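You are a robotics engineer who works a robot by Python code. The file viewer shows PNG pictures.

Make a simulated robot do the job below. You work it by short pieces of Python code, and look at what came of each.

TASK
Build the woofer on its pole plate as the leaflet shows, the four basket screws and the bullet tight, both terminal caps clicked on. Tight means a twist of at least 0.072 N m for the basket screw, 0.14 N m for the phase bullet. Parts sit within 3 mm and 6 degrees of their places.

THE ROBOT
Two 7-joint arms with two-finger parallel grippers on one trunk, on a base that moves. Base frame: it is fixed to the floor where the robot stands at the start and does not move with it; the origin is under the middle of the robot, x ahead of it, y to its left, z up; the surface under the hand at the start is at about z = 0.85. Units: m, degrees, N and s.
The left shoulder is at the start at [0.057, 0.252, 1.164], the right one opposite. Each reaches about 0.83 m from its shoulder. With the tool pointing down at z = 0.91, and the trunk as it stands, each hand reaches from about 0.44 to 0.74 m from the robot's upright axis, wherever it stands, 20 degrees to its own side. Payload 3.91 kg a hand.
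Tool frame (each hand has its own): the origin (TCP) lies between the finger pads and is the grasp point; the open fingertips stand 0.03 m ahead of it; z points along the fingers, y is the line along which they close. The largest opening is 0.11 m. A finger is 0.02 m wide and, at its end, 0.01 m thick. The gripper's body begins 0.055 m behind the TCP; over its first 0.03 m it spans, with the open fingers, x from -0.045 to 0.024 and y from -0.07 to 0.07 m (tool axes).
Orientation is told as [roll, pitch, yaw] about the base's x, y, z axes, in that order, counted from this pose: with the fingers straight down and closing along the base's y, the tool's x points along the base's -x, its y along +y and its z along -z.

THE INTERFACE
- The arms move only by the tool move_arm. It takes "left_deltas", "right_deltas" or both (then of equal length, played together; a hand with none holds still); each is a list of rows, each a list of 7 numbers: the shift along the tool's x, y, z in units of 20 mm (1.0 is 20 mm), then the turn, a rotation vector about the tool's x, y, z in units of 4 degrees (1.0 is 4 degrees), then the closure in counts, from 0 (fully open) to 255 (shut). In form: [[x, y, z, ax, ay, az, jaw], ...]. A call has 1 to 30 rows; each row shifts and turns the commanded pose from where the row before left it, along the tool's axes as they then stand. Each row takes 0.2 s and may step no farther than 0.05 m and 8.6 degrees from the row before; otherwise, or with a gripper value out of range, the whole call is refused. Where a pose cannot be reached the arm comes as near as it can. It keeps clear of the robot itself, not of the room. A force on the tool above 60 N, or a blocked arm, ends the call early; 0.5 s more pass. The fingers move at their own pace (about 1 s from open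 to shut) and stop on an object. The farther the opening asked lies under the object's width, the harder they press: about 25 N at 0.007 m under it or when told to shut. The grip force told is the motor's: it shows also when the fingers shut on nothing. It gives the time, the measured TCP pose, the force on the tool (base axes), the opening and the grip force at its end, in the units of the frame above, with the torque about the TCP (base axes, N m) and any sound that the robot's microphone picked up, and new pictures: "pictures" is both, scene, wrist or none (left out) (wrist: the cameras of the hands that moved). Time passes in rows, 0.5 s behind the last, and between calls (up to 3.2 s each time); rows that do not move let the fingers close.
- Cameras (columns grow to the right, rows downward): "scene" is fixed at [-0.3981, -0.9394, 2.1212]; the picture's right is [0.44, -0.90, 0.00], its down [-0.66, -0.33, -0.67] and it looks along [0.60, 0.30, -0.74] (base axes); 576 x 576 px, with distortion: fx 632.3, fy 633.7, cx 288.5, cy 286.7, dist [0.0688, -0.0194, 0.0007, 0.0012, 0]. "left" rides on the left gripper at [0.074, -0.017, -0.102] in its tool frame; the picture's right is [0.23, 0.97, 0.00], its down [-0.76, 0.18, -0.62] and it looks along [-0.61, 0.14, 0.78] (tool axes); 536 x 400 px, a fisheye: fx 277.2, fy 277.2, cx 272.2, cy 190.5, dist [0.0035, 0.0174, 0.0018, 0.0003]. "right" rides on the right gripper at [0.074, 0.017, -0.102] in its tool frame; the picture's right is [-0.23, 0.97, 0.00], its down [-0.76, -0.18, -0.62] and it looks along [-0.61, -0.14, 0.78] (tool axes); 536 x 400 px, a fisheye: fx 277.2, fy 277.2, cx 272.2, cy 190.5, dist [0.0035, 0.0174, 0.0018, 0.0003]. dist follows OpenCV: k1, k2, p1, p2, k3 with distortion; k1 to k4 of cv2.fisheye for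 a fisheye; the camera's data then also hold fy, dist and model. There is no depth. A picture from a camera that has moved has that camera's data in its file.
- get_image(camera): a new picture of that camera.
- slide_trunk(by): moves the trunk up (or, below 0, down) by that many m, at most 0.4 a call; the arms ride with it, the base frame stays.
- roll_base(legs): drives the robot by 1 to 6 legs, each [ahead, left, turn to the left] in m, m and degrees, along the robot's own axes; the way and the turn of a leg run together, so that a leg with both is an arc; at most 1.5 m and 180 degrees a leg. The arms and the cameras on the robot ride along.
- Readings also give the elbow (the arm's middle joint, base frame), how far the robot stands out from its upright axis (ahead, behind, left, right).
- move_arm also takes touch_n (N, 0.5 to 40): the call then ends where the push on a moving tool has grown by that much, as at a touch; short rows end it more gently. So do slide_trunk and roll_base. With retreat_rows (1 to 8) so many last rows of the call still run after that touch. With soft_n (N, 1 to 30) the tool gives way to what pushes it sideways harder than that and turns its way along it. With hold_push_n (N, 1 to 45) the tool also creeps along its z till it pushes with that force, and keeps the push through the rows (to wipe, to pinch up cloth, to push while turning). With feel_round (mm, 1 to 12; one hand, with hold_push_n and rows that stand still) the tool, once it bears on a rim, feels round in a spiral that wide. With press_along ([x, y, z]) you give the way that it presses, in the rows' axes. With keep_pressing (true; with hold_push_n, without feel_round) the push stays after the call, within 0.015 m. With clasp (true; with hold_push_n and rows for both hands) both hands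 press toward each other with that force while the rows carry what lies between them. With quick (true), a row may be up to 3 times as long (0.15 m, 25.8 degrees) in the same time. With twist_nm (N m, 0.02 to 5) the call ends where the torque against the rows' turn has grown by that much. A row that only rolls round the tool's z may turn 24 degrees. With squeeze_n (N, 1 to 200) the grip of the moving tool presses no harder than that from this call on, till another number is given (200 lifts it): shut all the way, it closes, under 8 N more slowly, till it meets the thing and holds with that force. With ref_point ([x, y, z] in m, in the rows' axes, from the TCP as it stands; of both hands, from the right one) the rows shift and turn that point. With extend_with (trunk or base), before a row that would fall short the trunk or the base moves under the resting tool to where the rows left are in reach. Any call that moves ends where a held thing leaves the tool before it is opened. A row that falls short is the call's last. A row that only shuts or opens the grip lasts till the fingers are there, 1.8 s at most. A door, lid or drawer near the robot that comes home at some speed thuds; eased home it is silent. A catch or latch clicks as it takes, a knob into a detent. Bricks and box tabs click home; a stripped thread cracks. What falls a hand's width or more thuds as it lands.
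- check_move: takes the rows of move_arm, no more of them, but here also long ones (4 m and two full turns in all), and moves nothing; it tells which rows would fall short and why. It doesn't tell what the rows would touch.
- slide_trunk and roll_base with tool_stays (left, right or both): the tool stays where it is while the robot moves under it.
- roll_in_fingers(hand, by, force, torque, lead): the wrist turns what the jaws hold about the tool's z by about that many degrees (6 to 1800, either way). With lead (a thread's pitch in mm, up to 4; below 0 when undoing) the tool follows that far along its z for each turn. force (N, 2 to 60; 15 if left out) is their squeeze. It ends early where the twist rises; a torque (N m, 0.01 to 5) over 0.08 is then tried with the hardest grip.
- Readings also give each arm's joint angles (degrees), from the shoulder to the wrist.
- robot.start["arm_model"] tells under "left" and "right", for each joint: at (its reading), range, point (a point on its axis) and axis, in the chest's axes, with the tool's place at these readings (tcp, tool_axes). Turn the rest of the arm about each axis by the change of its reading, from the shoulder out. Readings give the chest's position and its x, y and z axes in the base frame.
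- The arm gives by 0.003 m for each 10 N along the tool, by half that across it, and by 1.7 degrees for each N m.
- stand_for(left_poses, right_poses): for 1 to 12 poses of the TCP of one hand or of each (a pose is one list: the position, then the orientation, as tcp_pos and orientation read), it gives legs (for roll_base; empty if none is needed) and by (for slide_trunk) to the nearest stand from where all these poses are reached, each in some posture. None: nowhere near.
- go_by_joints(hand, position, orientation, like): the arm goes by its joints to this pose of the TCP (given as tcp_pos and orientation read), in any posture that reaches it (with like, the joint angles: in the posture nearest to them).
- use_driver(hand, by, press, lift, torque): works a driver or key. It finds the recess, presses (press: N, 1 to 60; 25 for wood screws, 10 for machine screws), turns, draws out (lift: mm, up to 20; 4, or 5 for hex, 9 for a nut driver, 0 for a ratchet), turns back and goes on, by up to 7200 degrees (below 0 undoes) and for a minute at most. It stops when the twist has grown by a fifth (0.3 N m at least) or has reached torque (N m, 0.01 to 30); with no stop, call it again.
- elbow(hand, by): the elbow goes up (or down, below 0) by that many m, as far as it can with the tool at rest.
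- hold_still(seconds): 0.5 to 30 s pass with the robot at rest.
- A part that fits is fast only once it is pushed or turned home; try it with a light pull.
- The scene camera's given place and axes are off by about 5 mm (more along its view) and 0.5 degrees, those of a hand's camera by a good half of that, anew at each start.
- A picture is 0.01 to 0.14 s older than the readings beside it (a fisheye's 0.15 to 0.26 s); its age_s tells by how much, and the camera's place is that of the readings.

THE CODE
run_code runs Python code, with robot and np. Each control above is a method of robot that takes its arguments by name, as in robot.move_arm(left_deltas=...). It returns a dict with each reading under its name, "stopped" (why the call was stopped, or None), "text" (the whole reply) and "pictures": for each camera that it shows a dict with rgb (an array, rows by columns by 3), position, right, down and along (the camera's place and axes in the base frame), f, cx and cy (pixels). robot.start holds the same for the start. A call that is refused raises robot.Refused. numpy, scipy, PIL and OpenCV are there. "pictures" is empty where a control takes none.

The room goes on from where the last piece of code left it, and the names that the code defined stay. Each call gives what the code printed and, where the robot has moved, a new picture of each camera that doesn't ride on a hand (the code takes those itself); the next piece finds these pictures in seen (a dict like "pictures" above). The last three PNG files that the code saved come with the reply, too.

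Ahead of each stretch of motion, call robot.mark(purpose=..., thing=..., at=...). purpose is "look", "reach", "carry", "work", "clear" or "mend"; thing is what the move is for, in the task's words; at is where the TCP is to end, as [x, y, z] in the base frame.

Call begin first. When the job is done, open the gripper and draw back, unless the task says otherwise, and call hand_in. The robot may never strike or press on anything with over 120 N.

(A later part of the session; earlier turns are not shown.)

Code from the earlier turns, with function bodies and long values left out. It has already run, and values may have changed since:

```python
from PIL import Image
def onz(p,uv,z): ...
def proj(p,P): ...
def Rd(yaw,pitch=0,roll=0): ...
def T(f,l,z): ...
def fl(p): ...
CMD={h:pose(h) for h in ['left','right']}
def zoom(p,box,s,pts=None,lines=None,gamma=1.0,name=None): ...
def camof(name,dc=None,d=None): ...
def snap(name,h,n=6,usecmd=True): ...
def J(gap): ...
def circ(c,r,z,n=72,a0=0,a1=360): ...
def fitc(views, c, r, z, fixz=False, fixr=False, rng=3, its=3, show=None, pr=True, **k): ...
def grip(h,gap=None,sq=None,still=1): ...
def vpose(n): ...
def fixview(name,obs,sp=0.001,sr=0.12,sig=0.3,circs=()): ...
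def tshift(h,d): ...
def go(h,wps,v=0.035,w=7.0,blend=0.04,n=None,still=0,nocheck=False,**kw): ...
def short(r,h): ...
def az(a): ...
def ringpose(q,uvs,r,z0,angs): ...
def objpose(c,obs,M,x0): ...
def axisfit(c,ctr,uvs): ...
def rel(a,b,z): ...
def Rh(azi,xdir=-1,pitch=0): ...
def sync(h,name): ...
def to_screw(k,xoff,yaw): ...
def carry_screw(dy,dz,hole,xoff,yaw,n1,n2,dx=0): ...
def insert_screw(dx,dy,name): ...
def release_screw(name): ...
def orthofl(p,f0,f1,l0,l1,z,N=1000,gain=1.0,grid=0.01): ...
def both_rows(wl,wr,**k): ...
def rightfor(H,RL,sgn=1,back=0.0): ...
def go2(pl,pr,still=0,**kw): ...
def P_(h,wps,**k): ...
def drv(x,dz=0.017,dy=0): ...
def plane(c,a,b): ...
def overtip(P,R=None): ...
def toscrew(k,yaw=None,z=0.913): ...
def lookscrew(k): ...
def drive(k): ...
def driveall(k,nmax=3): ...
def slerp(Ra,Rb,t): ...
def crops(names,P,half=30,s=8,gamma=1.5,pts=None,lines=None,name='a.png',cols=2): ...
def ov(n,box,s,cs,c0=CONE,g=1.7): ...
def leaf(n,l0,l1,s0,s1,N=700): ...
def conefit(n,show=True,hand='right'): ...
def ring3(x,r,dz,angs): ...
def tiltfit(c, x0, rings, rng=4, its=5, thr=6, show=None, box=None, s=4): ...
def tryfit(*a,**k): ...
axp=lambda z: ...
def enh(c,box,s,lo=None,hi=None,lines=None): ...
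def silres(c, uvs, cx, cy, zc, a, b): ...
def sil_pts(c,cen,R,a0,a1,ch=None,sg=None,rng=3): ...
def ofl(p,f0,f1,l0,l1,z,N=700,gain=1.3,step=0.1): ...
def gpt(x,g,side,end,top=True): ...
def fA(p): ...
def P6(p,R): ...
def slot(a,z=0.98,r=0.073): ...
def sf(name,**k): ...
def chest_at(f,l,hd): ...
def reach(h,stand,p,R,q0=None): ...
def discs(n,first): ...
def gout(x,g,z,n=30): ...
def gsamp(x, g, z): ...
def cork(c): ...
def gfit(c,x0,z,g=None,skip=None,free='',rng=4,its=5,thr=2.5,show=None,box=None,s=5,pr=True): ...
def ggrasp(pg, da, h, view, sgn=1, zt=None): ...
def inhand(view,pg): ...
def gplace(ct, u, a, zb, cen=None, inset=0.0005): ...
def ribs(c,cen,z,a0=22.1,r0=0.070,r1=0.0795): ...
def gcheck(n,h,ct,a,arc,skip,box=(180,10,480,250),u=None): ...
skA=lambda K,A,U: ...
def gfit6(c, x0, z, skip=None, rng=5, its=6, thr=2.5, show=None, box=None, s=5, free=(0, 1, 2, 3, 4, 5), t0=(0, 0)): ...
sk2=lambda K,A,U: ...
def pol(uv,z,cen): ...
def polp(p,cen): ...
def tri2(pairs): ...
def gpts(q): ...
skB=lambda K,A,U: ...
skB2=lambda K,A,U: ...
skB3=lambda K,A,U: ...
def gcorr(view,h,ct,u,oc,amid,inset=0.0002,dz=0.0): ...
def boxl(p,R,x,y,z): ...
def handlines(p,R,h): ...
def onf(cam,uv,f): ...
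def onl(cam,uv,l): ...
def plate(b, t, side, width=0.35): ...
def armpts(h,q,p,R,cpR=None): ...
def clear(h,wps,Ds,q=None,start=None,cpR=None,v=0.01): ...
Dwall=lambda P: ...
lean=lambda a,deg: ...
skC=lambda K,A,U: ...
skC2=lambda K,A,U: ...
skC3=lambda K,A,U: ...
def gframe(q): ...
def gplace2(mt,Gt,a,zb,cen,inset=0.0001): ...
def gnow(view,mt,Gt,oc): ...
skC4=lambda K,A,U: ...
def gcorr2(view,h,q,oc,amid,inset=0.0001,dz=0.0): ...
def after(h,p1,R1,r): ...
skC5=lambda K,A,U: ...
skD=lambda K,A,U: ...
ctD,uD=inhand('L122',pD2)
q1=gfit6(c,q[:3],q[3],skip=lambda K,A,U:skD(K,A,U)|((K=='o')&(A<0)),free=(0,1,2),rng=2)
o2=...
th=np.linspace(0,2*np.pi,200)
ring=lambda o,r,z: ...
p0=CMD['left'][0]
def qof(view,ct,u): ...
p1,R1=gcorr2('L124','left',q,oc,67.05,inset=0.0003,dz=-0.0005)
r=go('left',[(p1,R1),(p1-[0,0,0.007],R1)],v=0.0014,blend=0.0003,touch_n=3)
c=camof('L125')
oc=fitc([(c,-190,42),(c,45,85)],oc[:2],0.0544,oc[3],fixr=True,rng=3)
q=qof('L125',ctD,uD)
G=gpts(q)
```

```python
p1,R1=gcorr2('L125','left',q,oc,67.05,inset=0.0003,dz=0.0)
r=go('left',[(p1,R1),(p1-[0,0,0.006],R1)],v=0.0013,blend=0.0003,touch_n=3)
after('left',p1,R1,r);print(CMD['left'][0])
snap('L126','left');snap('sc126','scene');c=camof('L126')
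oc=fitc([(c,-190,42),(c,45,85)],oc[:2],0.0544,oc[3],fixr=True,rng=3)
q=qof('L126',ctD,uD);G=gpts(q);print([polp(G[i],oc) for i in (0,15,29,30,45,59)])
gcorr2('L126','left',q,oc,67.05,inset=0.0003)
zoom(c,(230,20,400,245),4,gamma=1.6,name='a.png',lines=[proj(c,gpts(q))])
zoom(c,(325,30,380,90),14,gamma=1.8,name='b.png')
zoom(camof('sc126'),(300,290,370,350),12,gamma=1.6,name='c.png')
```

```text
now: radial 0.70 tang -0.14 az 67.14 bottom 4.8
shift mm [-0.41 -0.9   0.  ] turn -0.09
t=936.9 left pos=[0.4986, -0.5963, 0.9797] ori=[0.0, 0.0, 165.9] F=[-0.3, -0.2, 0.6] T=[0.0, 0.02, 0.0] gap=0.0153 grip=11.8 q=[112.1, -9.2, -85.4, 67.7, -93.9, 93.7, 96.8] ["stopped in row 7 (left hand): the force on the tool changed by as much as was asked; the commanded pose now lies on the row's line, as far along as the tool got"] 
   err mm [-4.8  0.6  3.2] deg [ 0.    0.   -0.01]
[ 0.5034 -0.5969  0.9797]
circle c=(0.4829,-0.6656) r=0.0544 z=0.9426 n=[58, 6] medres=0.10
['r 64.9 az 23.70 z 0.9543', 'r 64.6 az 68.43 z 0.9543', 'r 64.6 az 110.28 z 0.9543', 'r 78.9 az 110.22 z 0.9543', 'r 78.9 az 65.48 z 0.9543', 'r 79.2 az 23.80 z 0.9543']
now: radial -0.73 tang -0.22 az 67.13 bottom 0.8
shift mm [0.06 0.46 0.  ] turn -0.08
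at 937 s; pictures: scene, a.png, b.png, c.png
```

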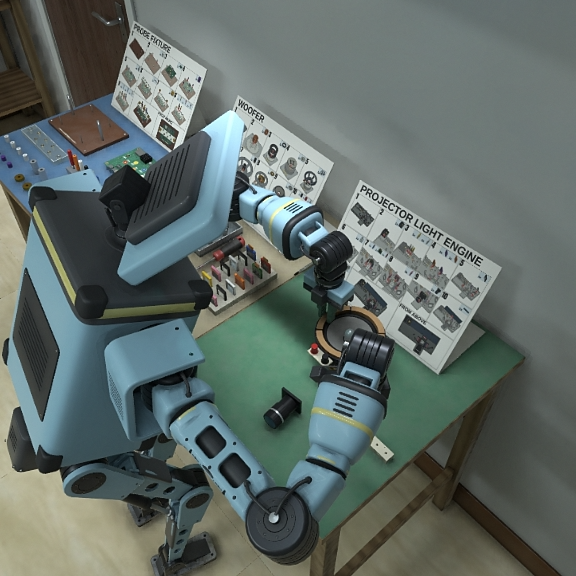

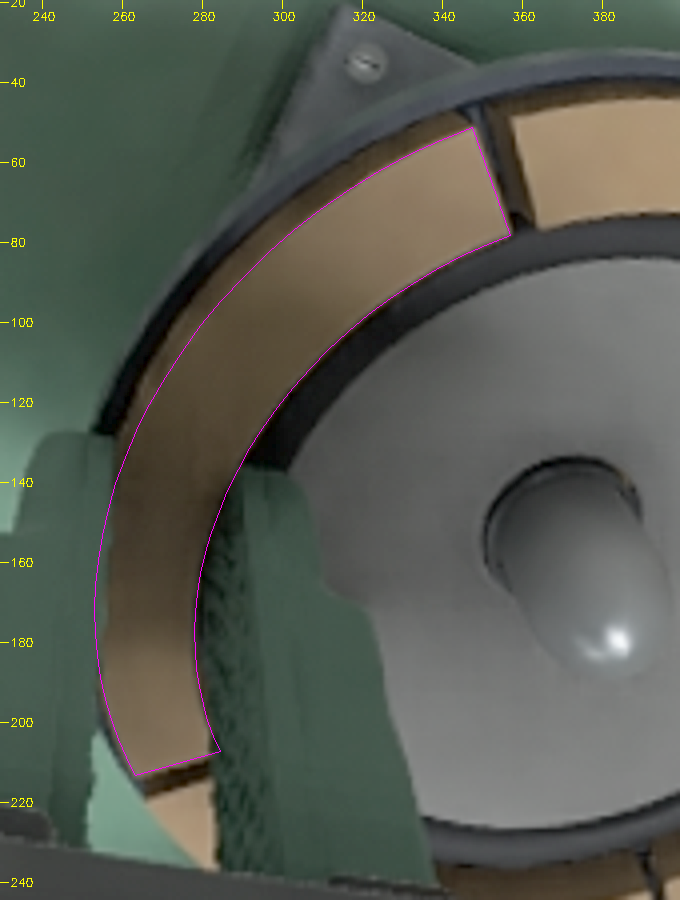

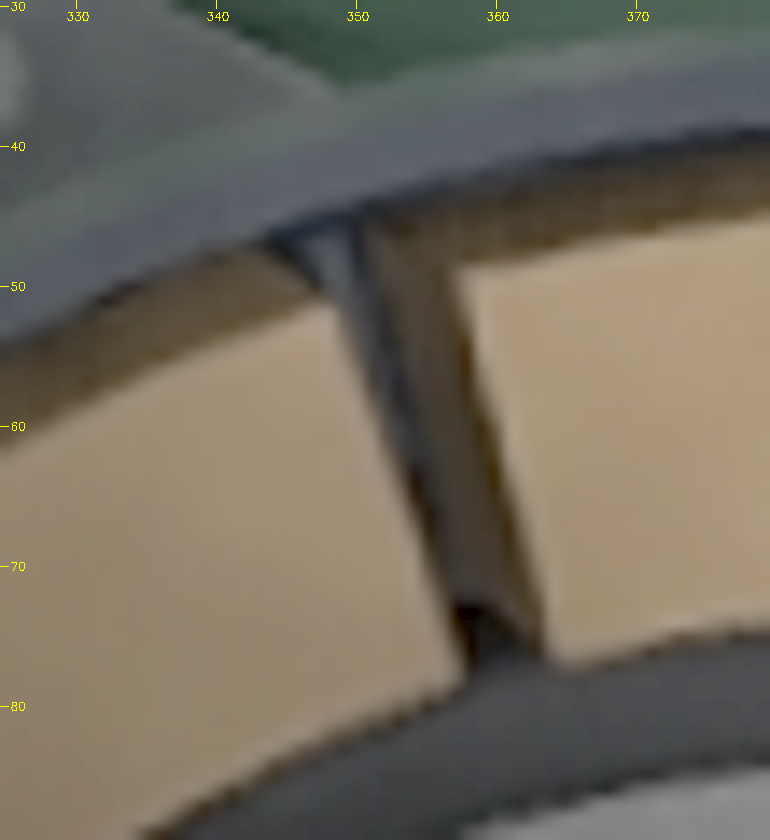

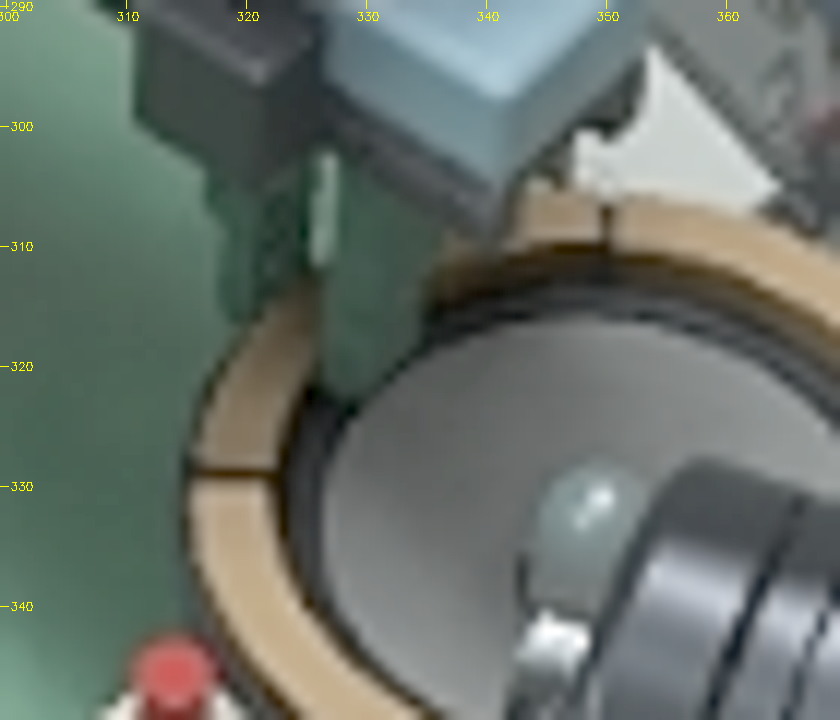

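```python
parkL=T(0.58,-0.10,1.10)
robot.mark(purpose='clear',thing='gasket segment',at=[float(x) for x in parkL])
grip('left',0.0215,still=1)
snap('L127','left');c=camof('L127')
zoom(c,(215,10,515,260),4,gamma=1.6,name='a.png',lines=[proj(c,gpts(q))])
print(robot.start.keys())
zoom(camof('L120'),(0,0,200,220),5,gamma=1.2,name='b.png')
```

```text
t=937.4 left pos=[0.4985, -0.5963, 0.9797] ori=[0.0, 0.0, 165.9] F=[-0.3, 0.3, -0.1] T=[0.02, 0.0, -0.03] gap=0.0214 grip=0.0 q=[112.1, -9.2, -85.4, 67.7, -93.9, 93.7, 96.8] ['left_mean force: [0.01, -0.38, 0.35]'] 
dict_keys(['stopped', 'text', 't', 'left_tcp_pos', 'left_orientation', 'left_force', 'left_ft_torque', 'left_finger_gap', 'left_grip_force', 'left_joint angles', 'left_elbow', 'right_tcp_pos', 'right_orientation', 'right_force', 'right_ft_torque', 'right_finger_gap', 'right_grip_force', 'right_joint angles', 'right_elbow', 'trunk travel left (down, up)', 'robot x, y, heading', 'stands out', 'chest position', 'chest axes', 'pictures', 'arm_model'])
at 937 s; pictures: scene, a.png, b.png
```

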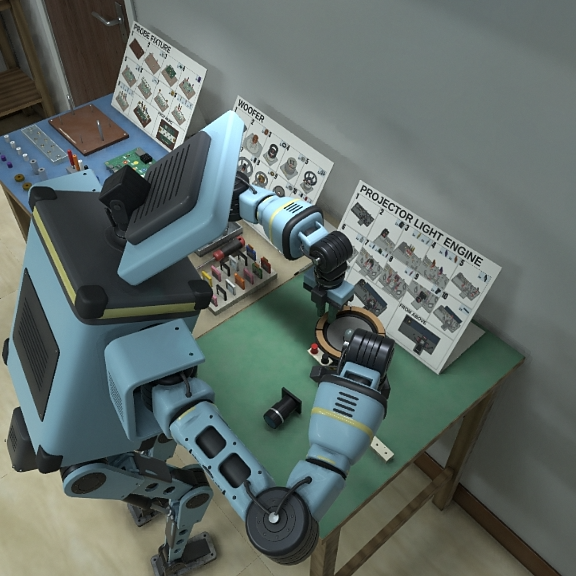

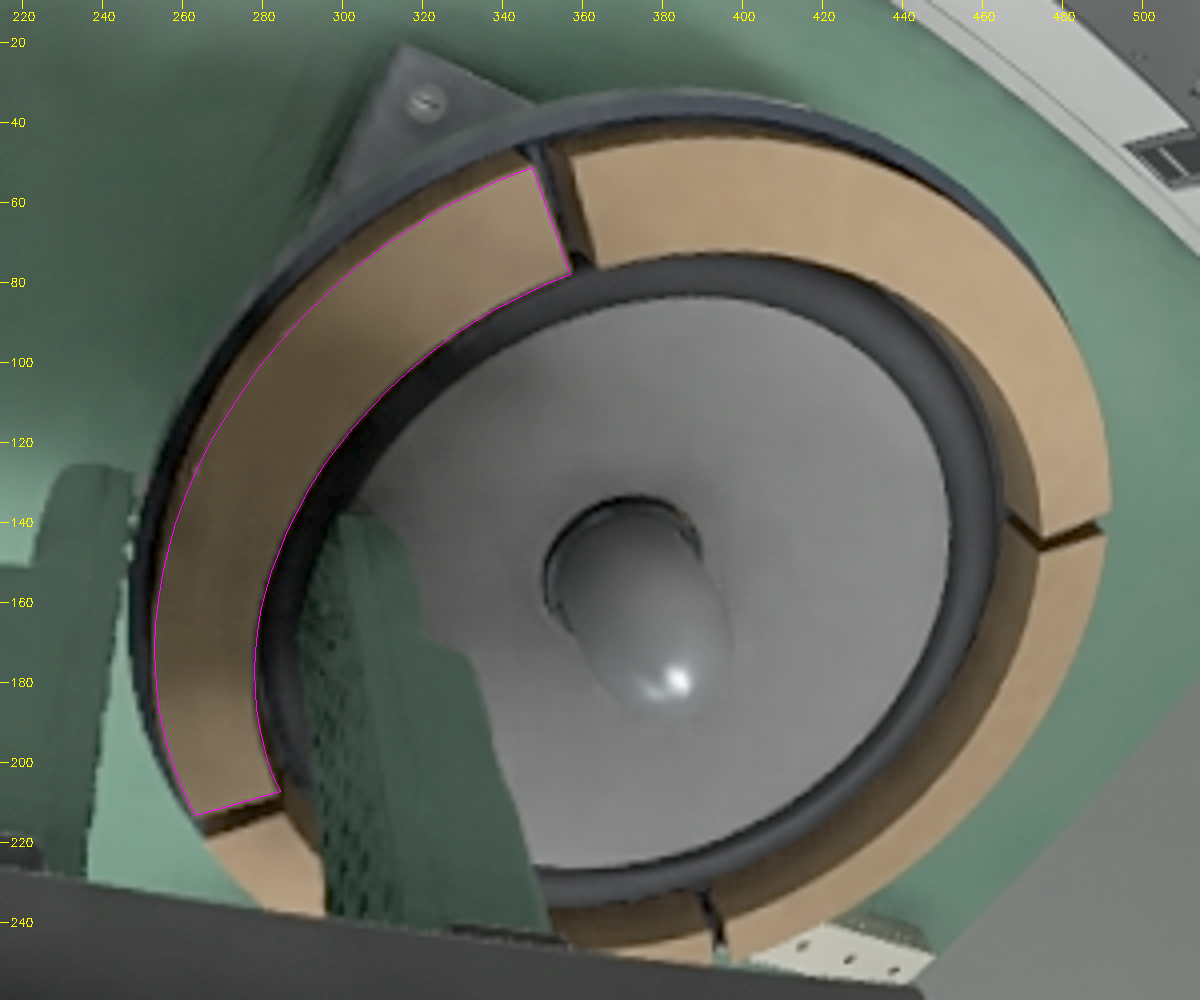

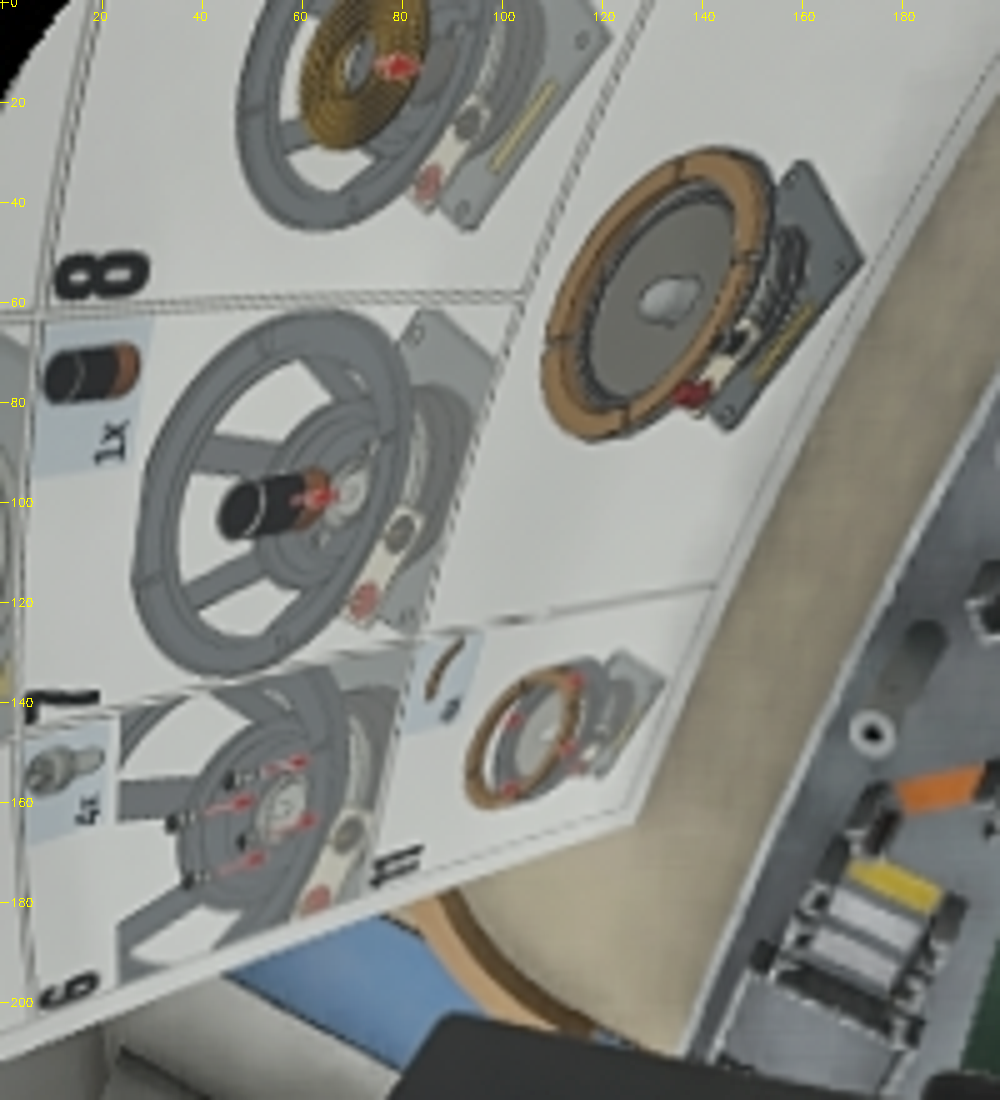

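```python
p,R=CMD['left']
pl=P_('left',[(p+[0,0,0.05],R,J(0.0215)),(parkL,Rd(130),0.)],v=0.035)
parkR=T(0.46,-0.74,1.09)
pr=P_('right',[(parkR,CMD['right'][1],0.)],n=len(pl))
go2(pl,pr,still=2)
snap('sc128','scene');snap('R128','right');snap('L128','left')
zoom(camof('sc128'),(290,285,410,405),8,gamma=1.4,name='a.png')
a0=camof('sc0')['rgb'];a1=camof('sc128')['rgb']
Image.fromarray(np.hstack([a0,a1])).resize((1728,864),Image.BICUBIC).save('b.png')
zoom(camof('R128'),(0,0,536,400),2,gamma=1.3,name='c.png')
```

```text
t=940.3 left pos=[0.4939, -0.3159, 1.1009] ori=[0.3, -0.1, 129.7] F=[0.1, -0.4, -0.5] T=[-0.01, 0.01, -0.01] gap=0.1100 grip=0.1 q=[124.5, 32.6, -73.8, 130.2, -69.0, 100.3, 84.6] ['left_mean force: [-0.01, 0.12, 0.72]'] 
   err mm [-2.6  0.2  0.9]
t=940.3 right pos=[0.1392, -0.859, 1.0908] ori=[0.5, 0.5, -56.1] F=[0.7, -0.2, 0.9] T=[0.02, -0.02, 0.0] gap=0.1082 grip=0.1 q=[106.6, 97.6, -62.4, 109.8, -81.2, 108.6, -144.1] ['right_mean force: [-0.19, -0.23, -0.11]'] 
   err mm [0.4 1.2 0.8]
at 940 s; pictures: scene, a.png, b.png, c.png
```

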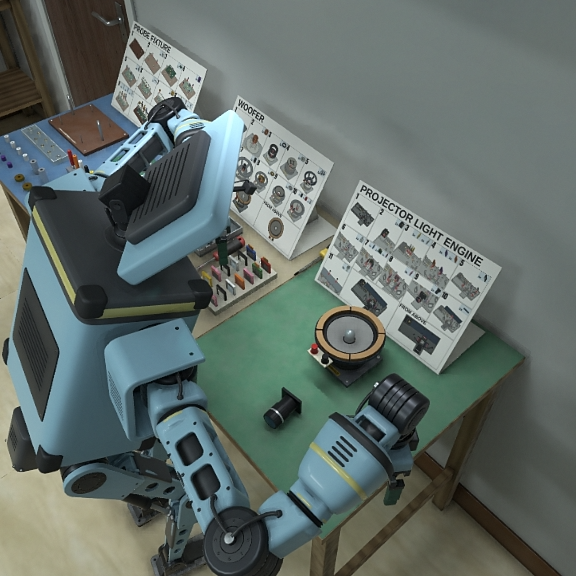

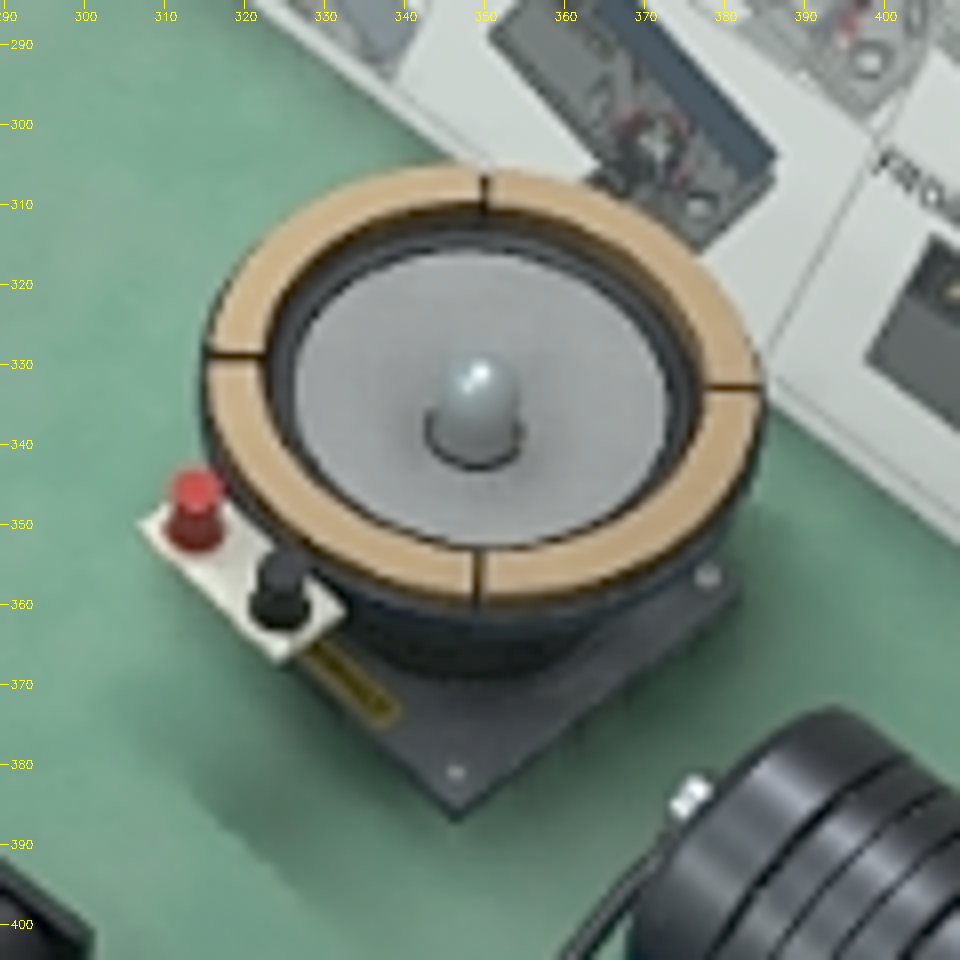

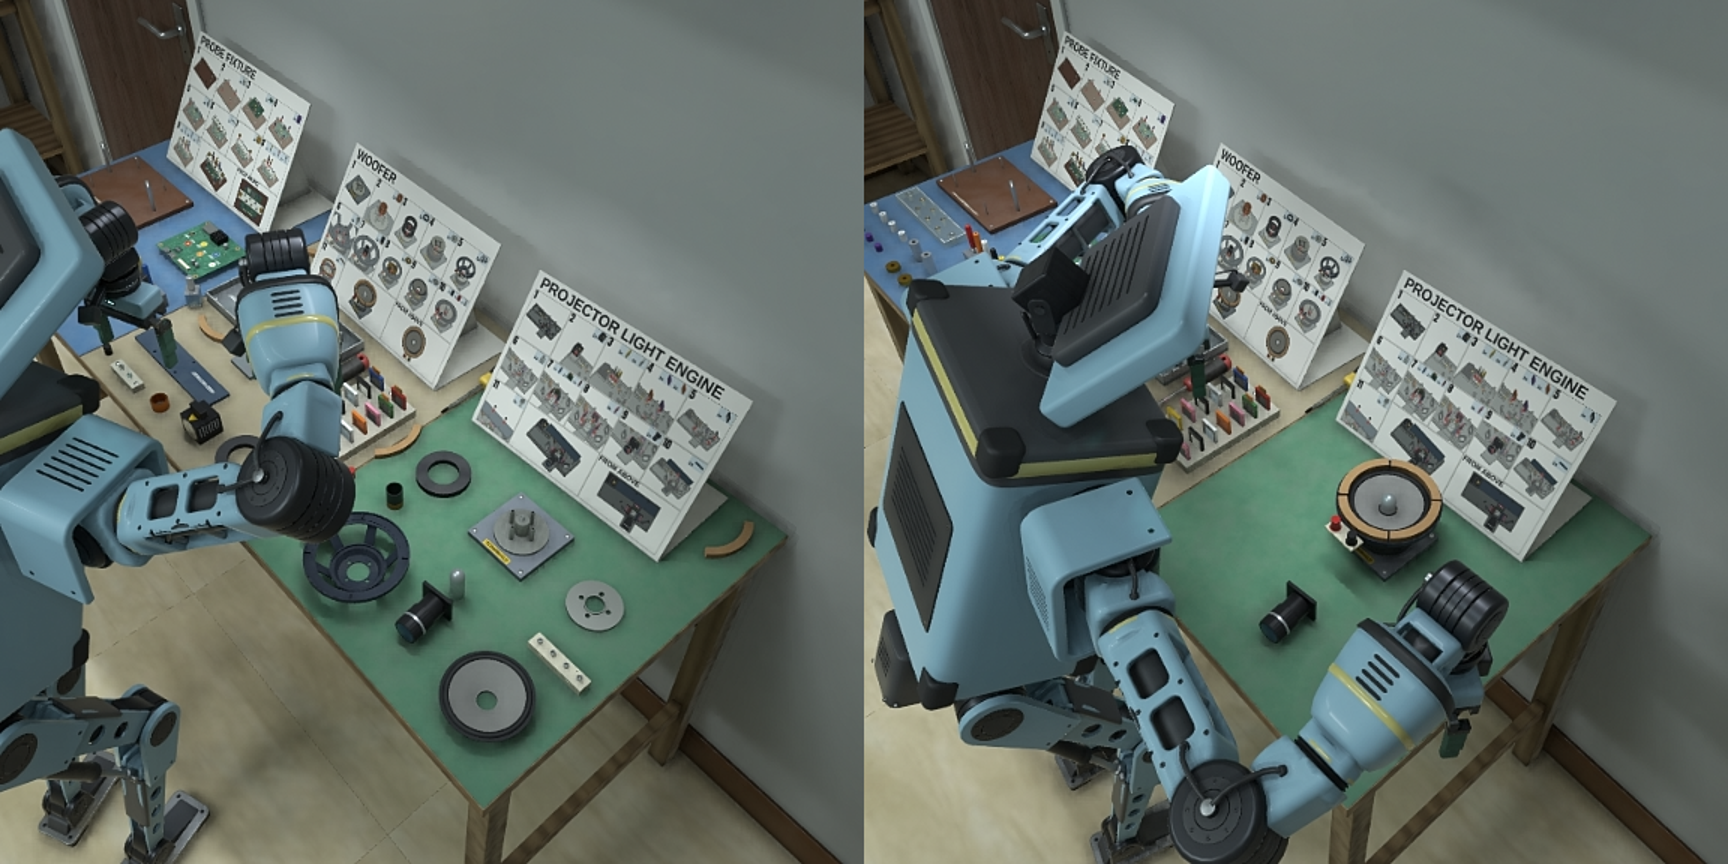

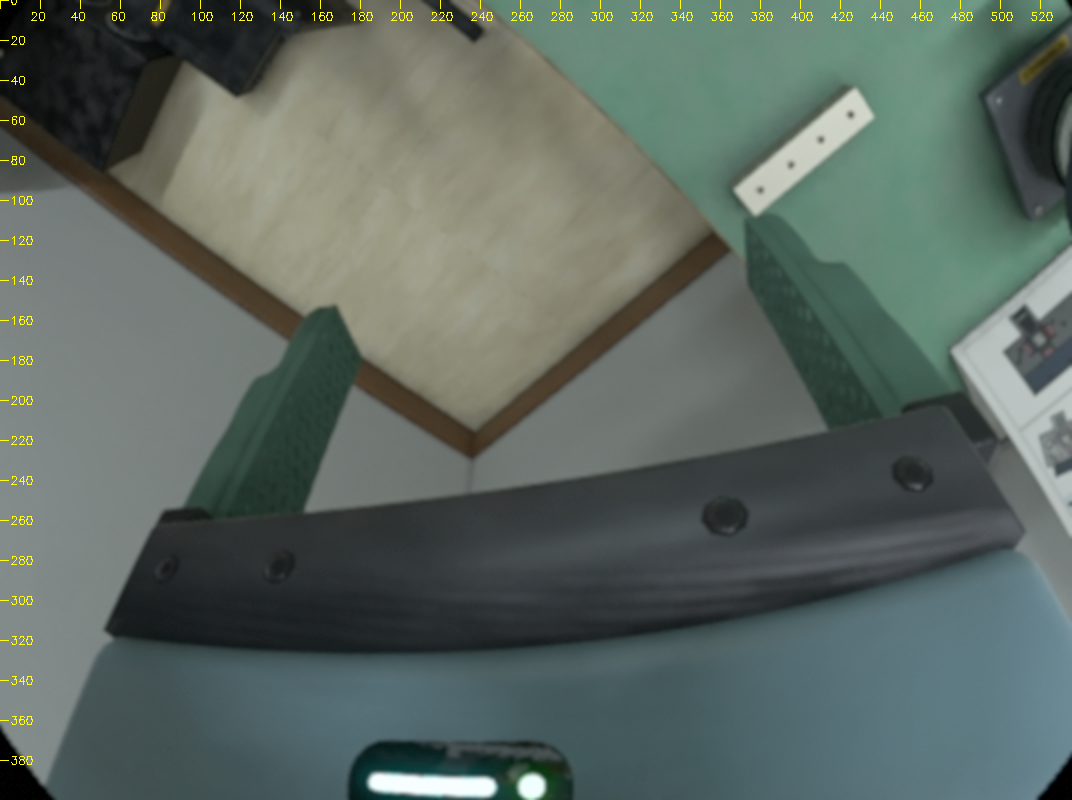

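Request:
hand_in()

```text
Handed in.
```

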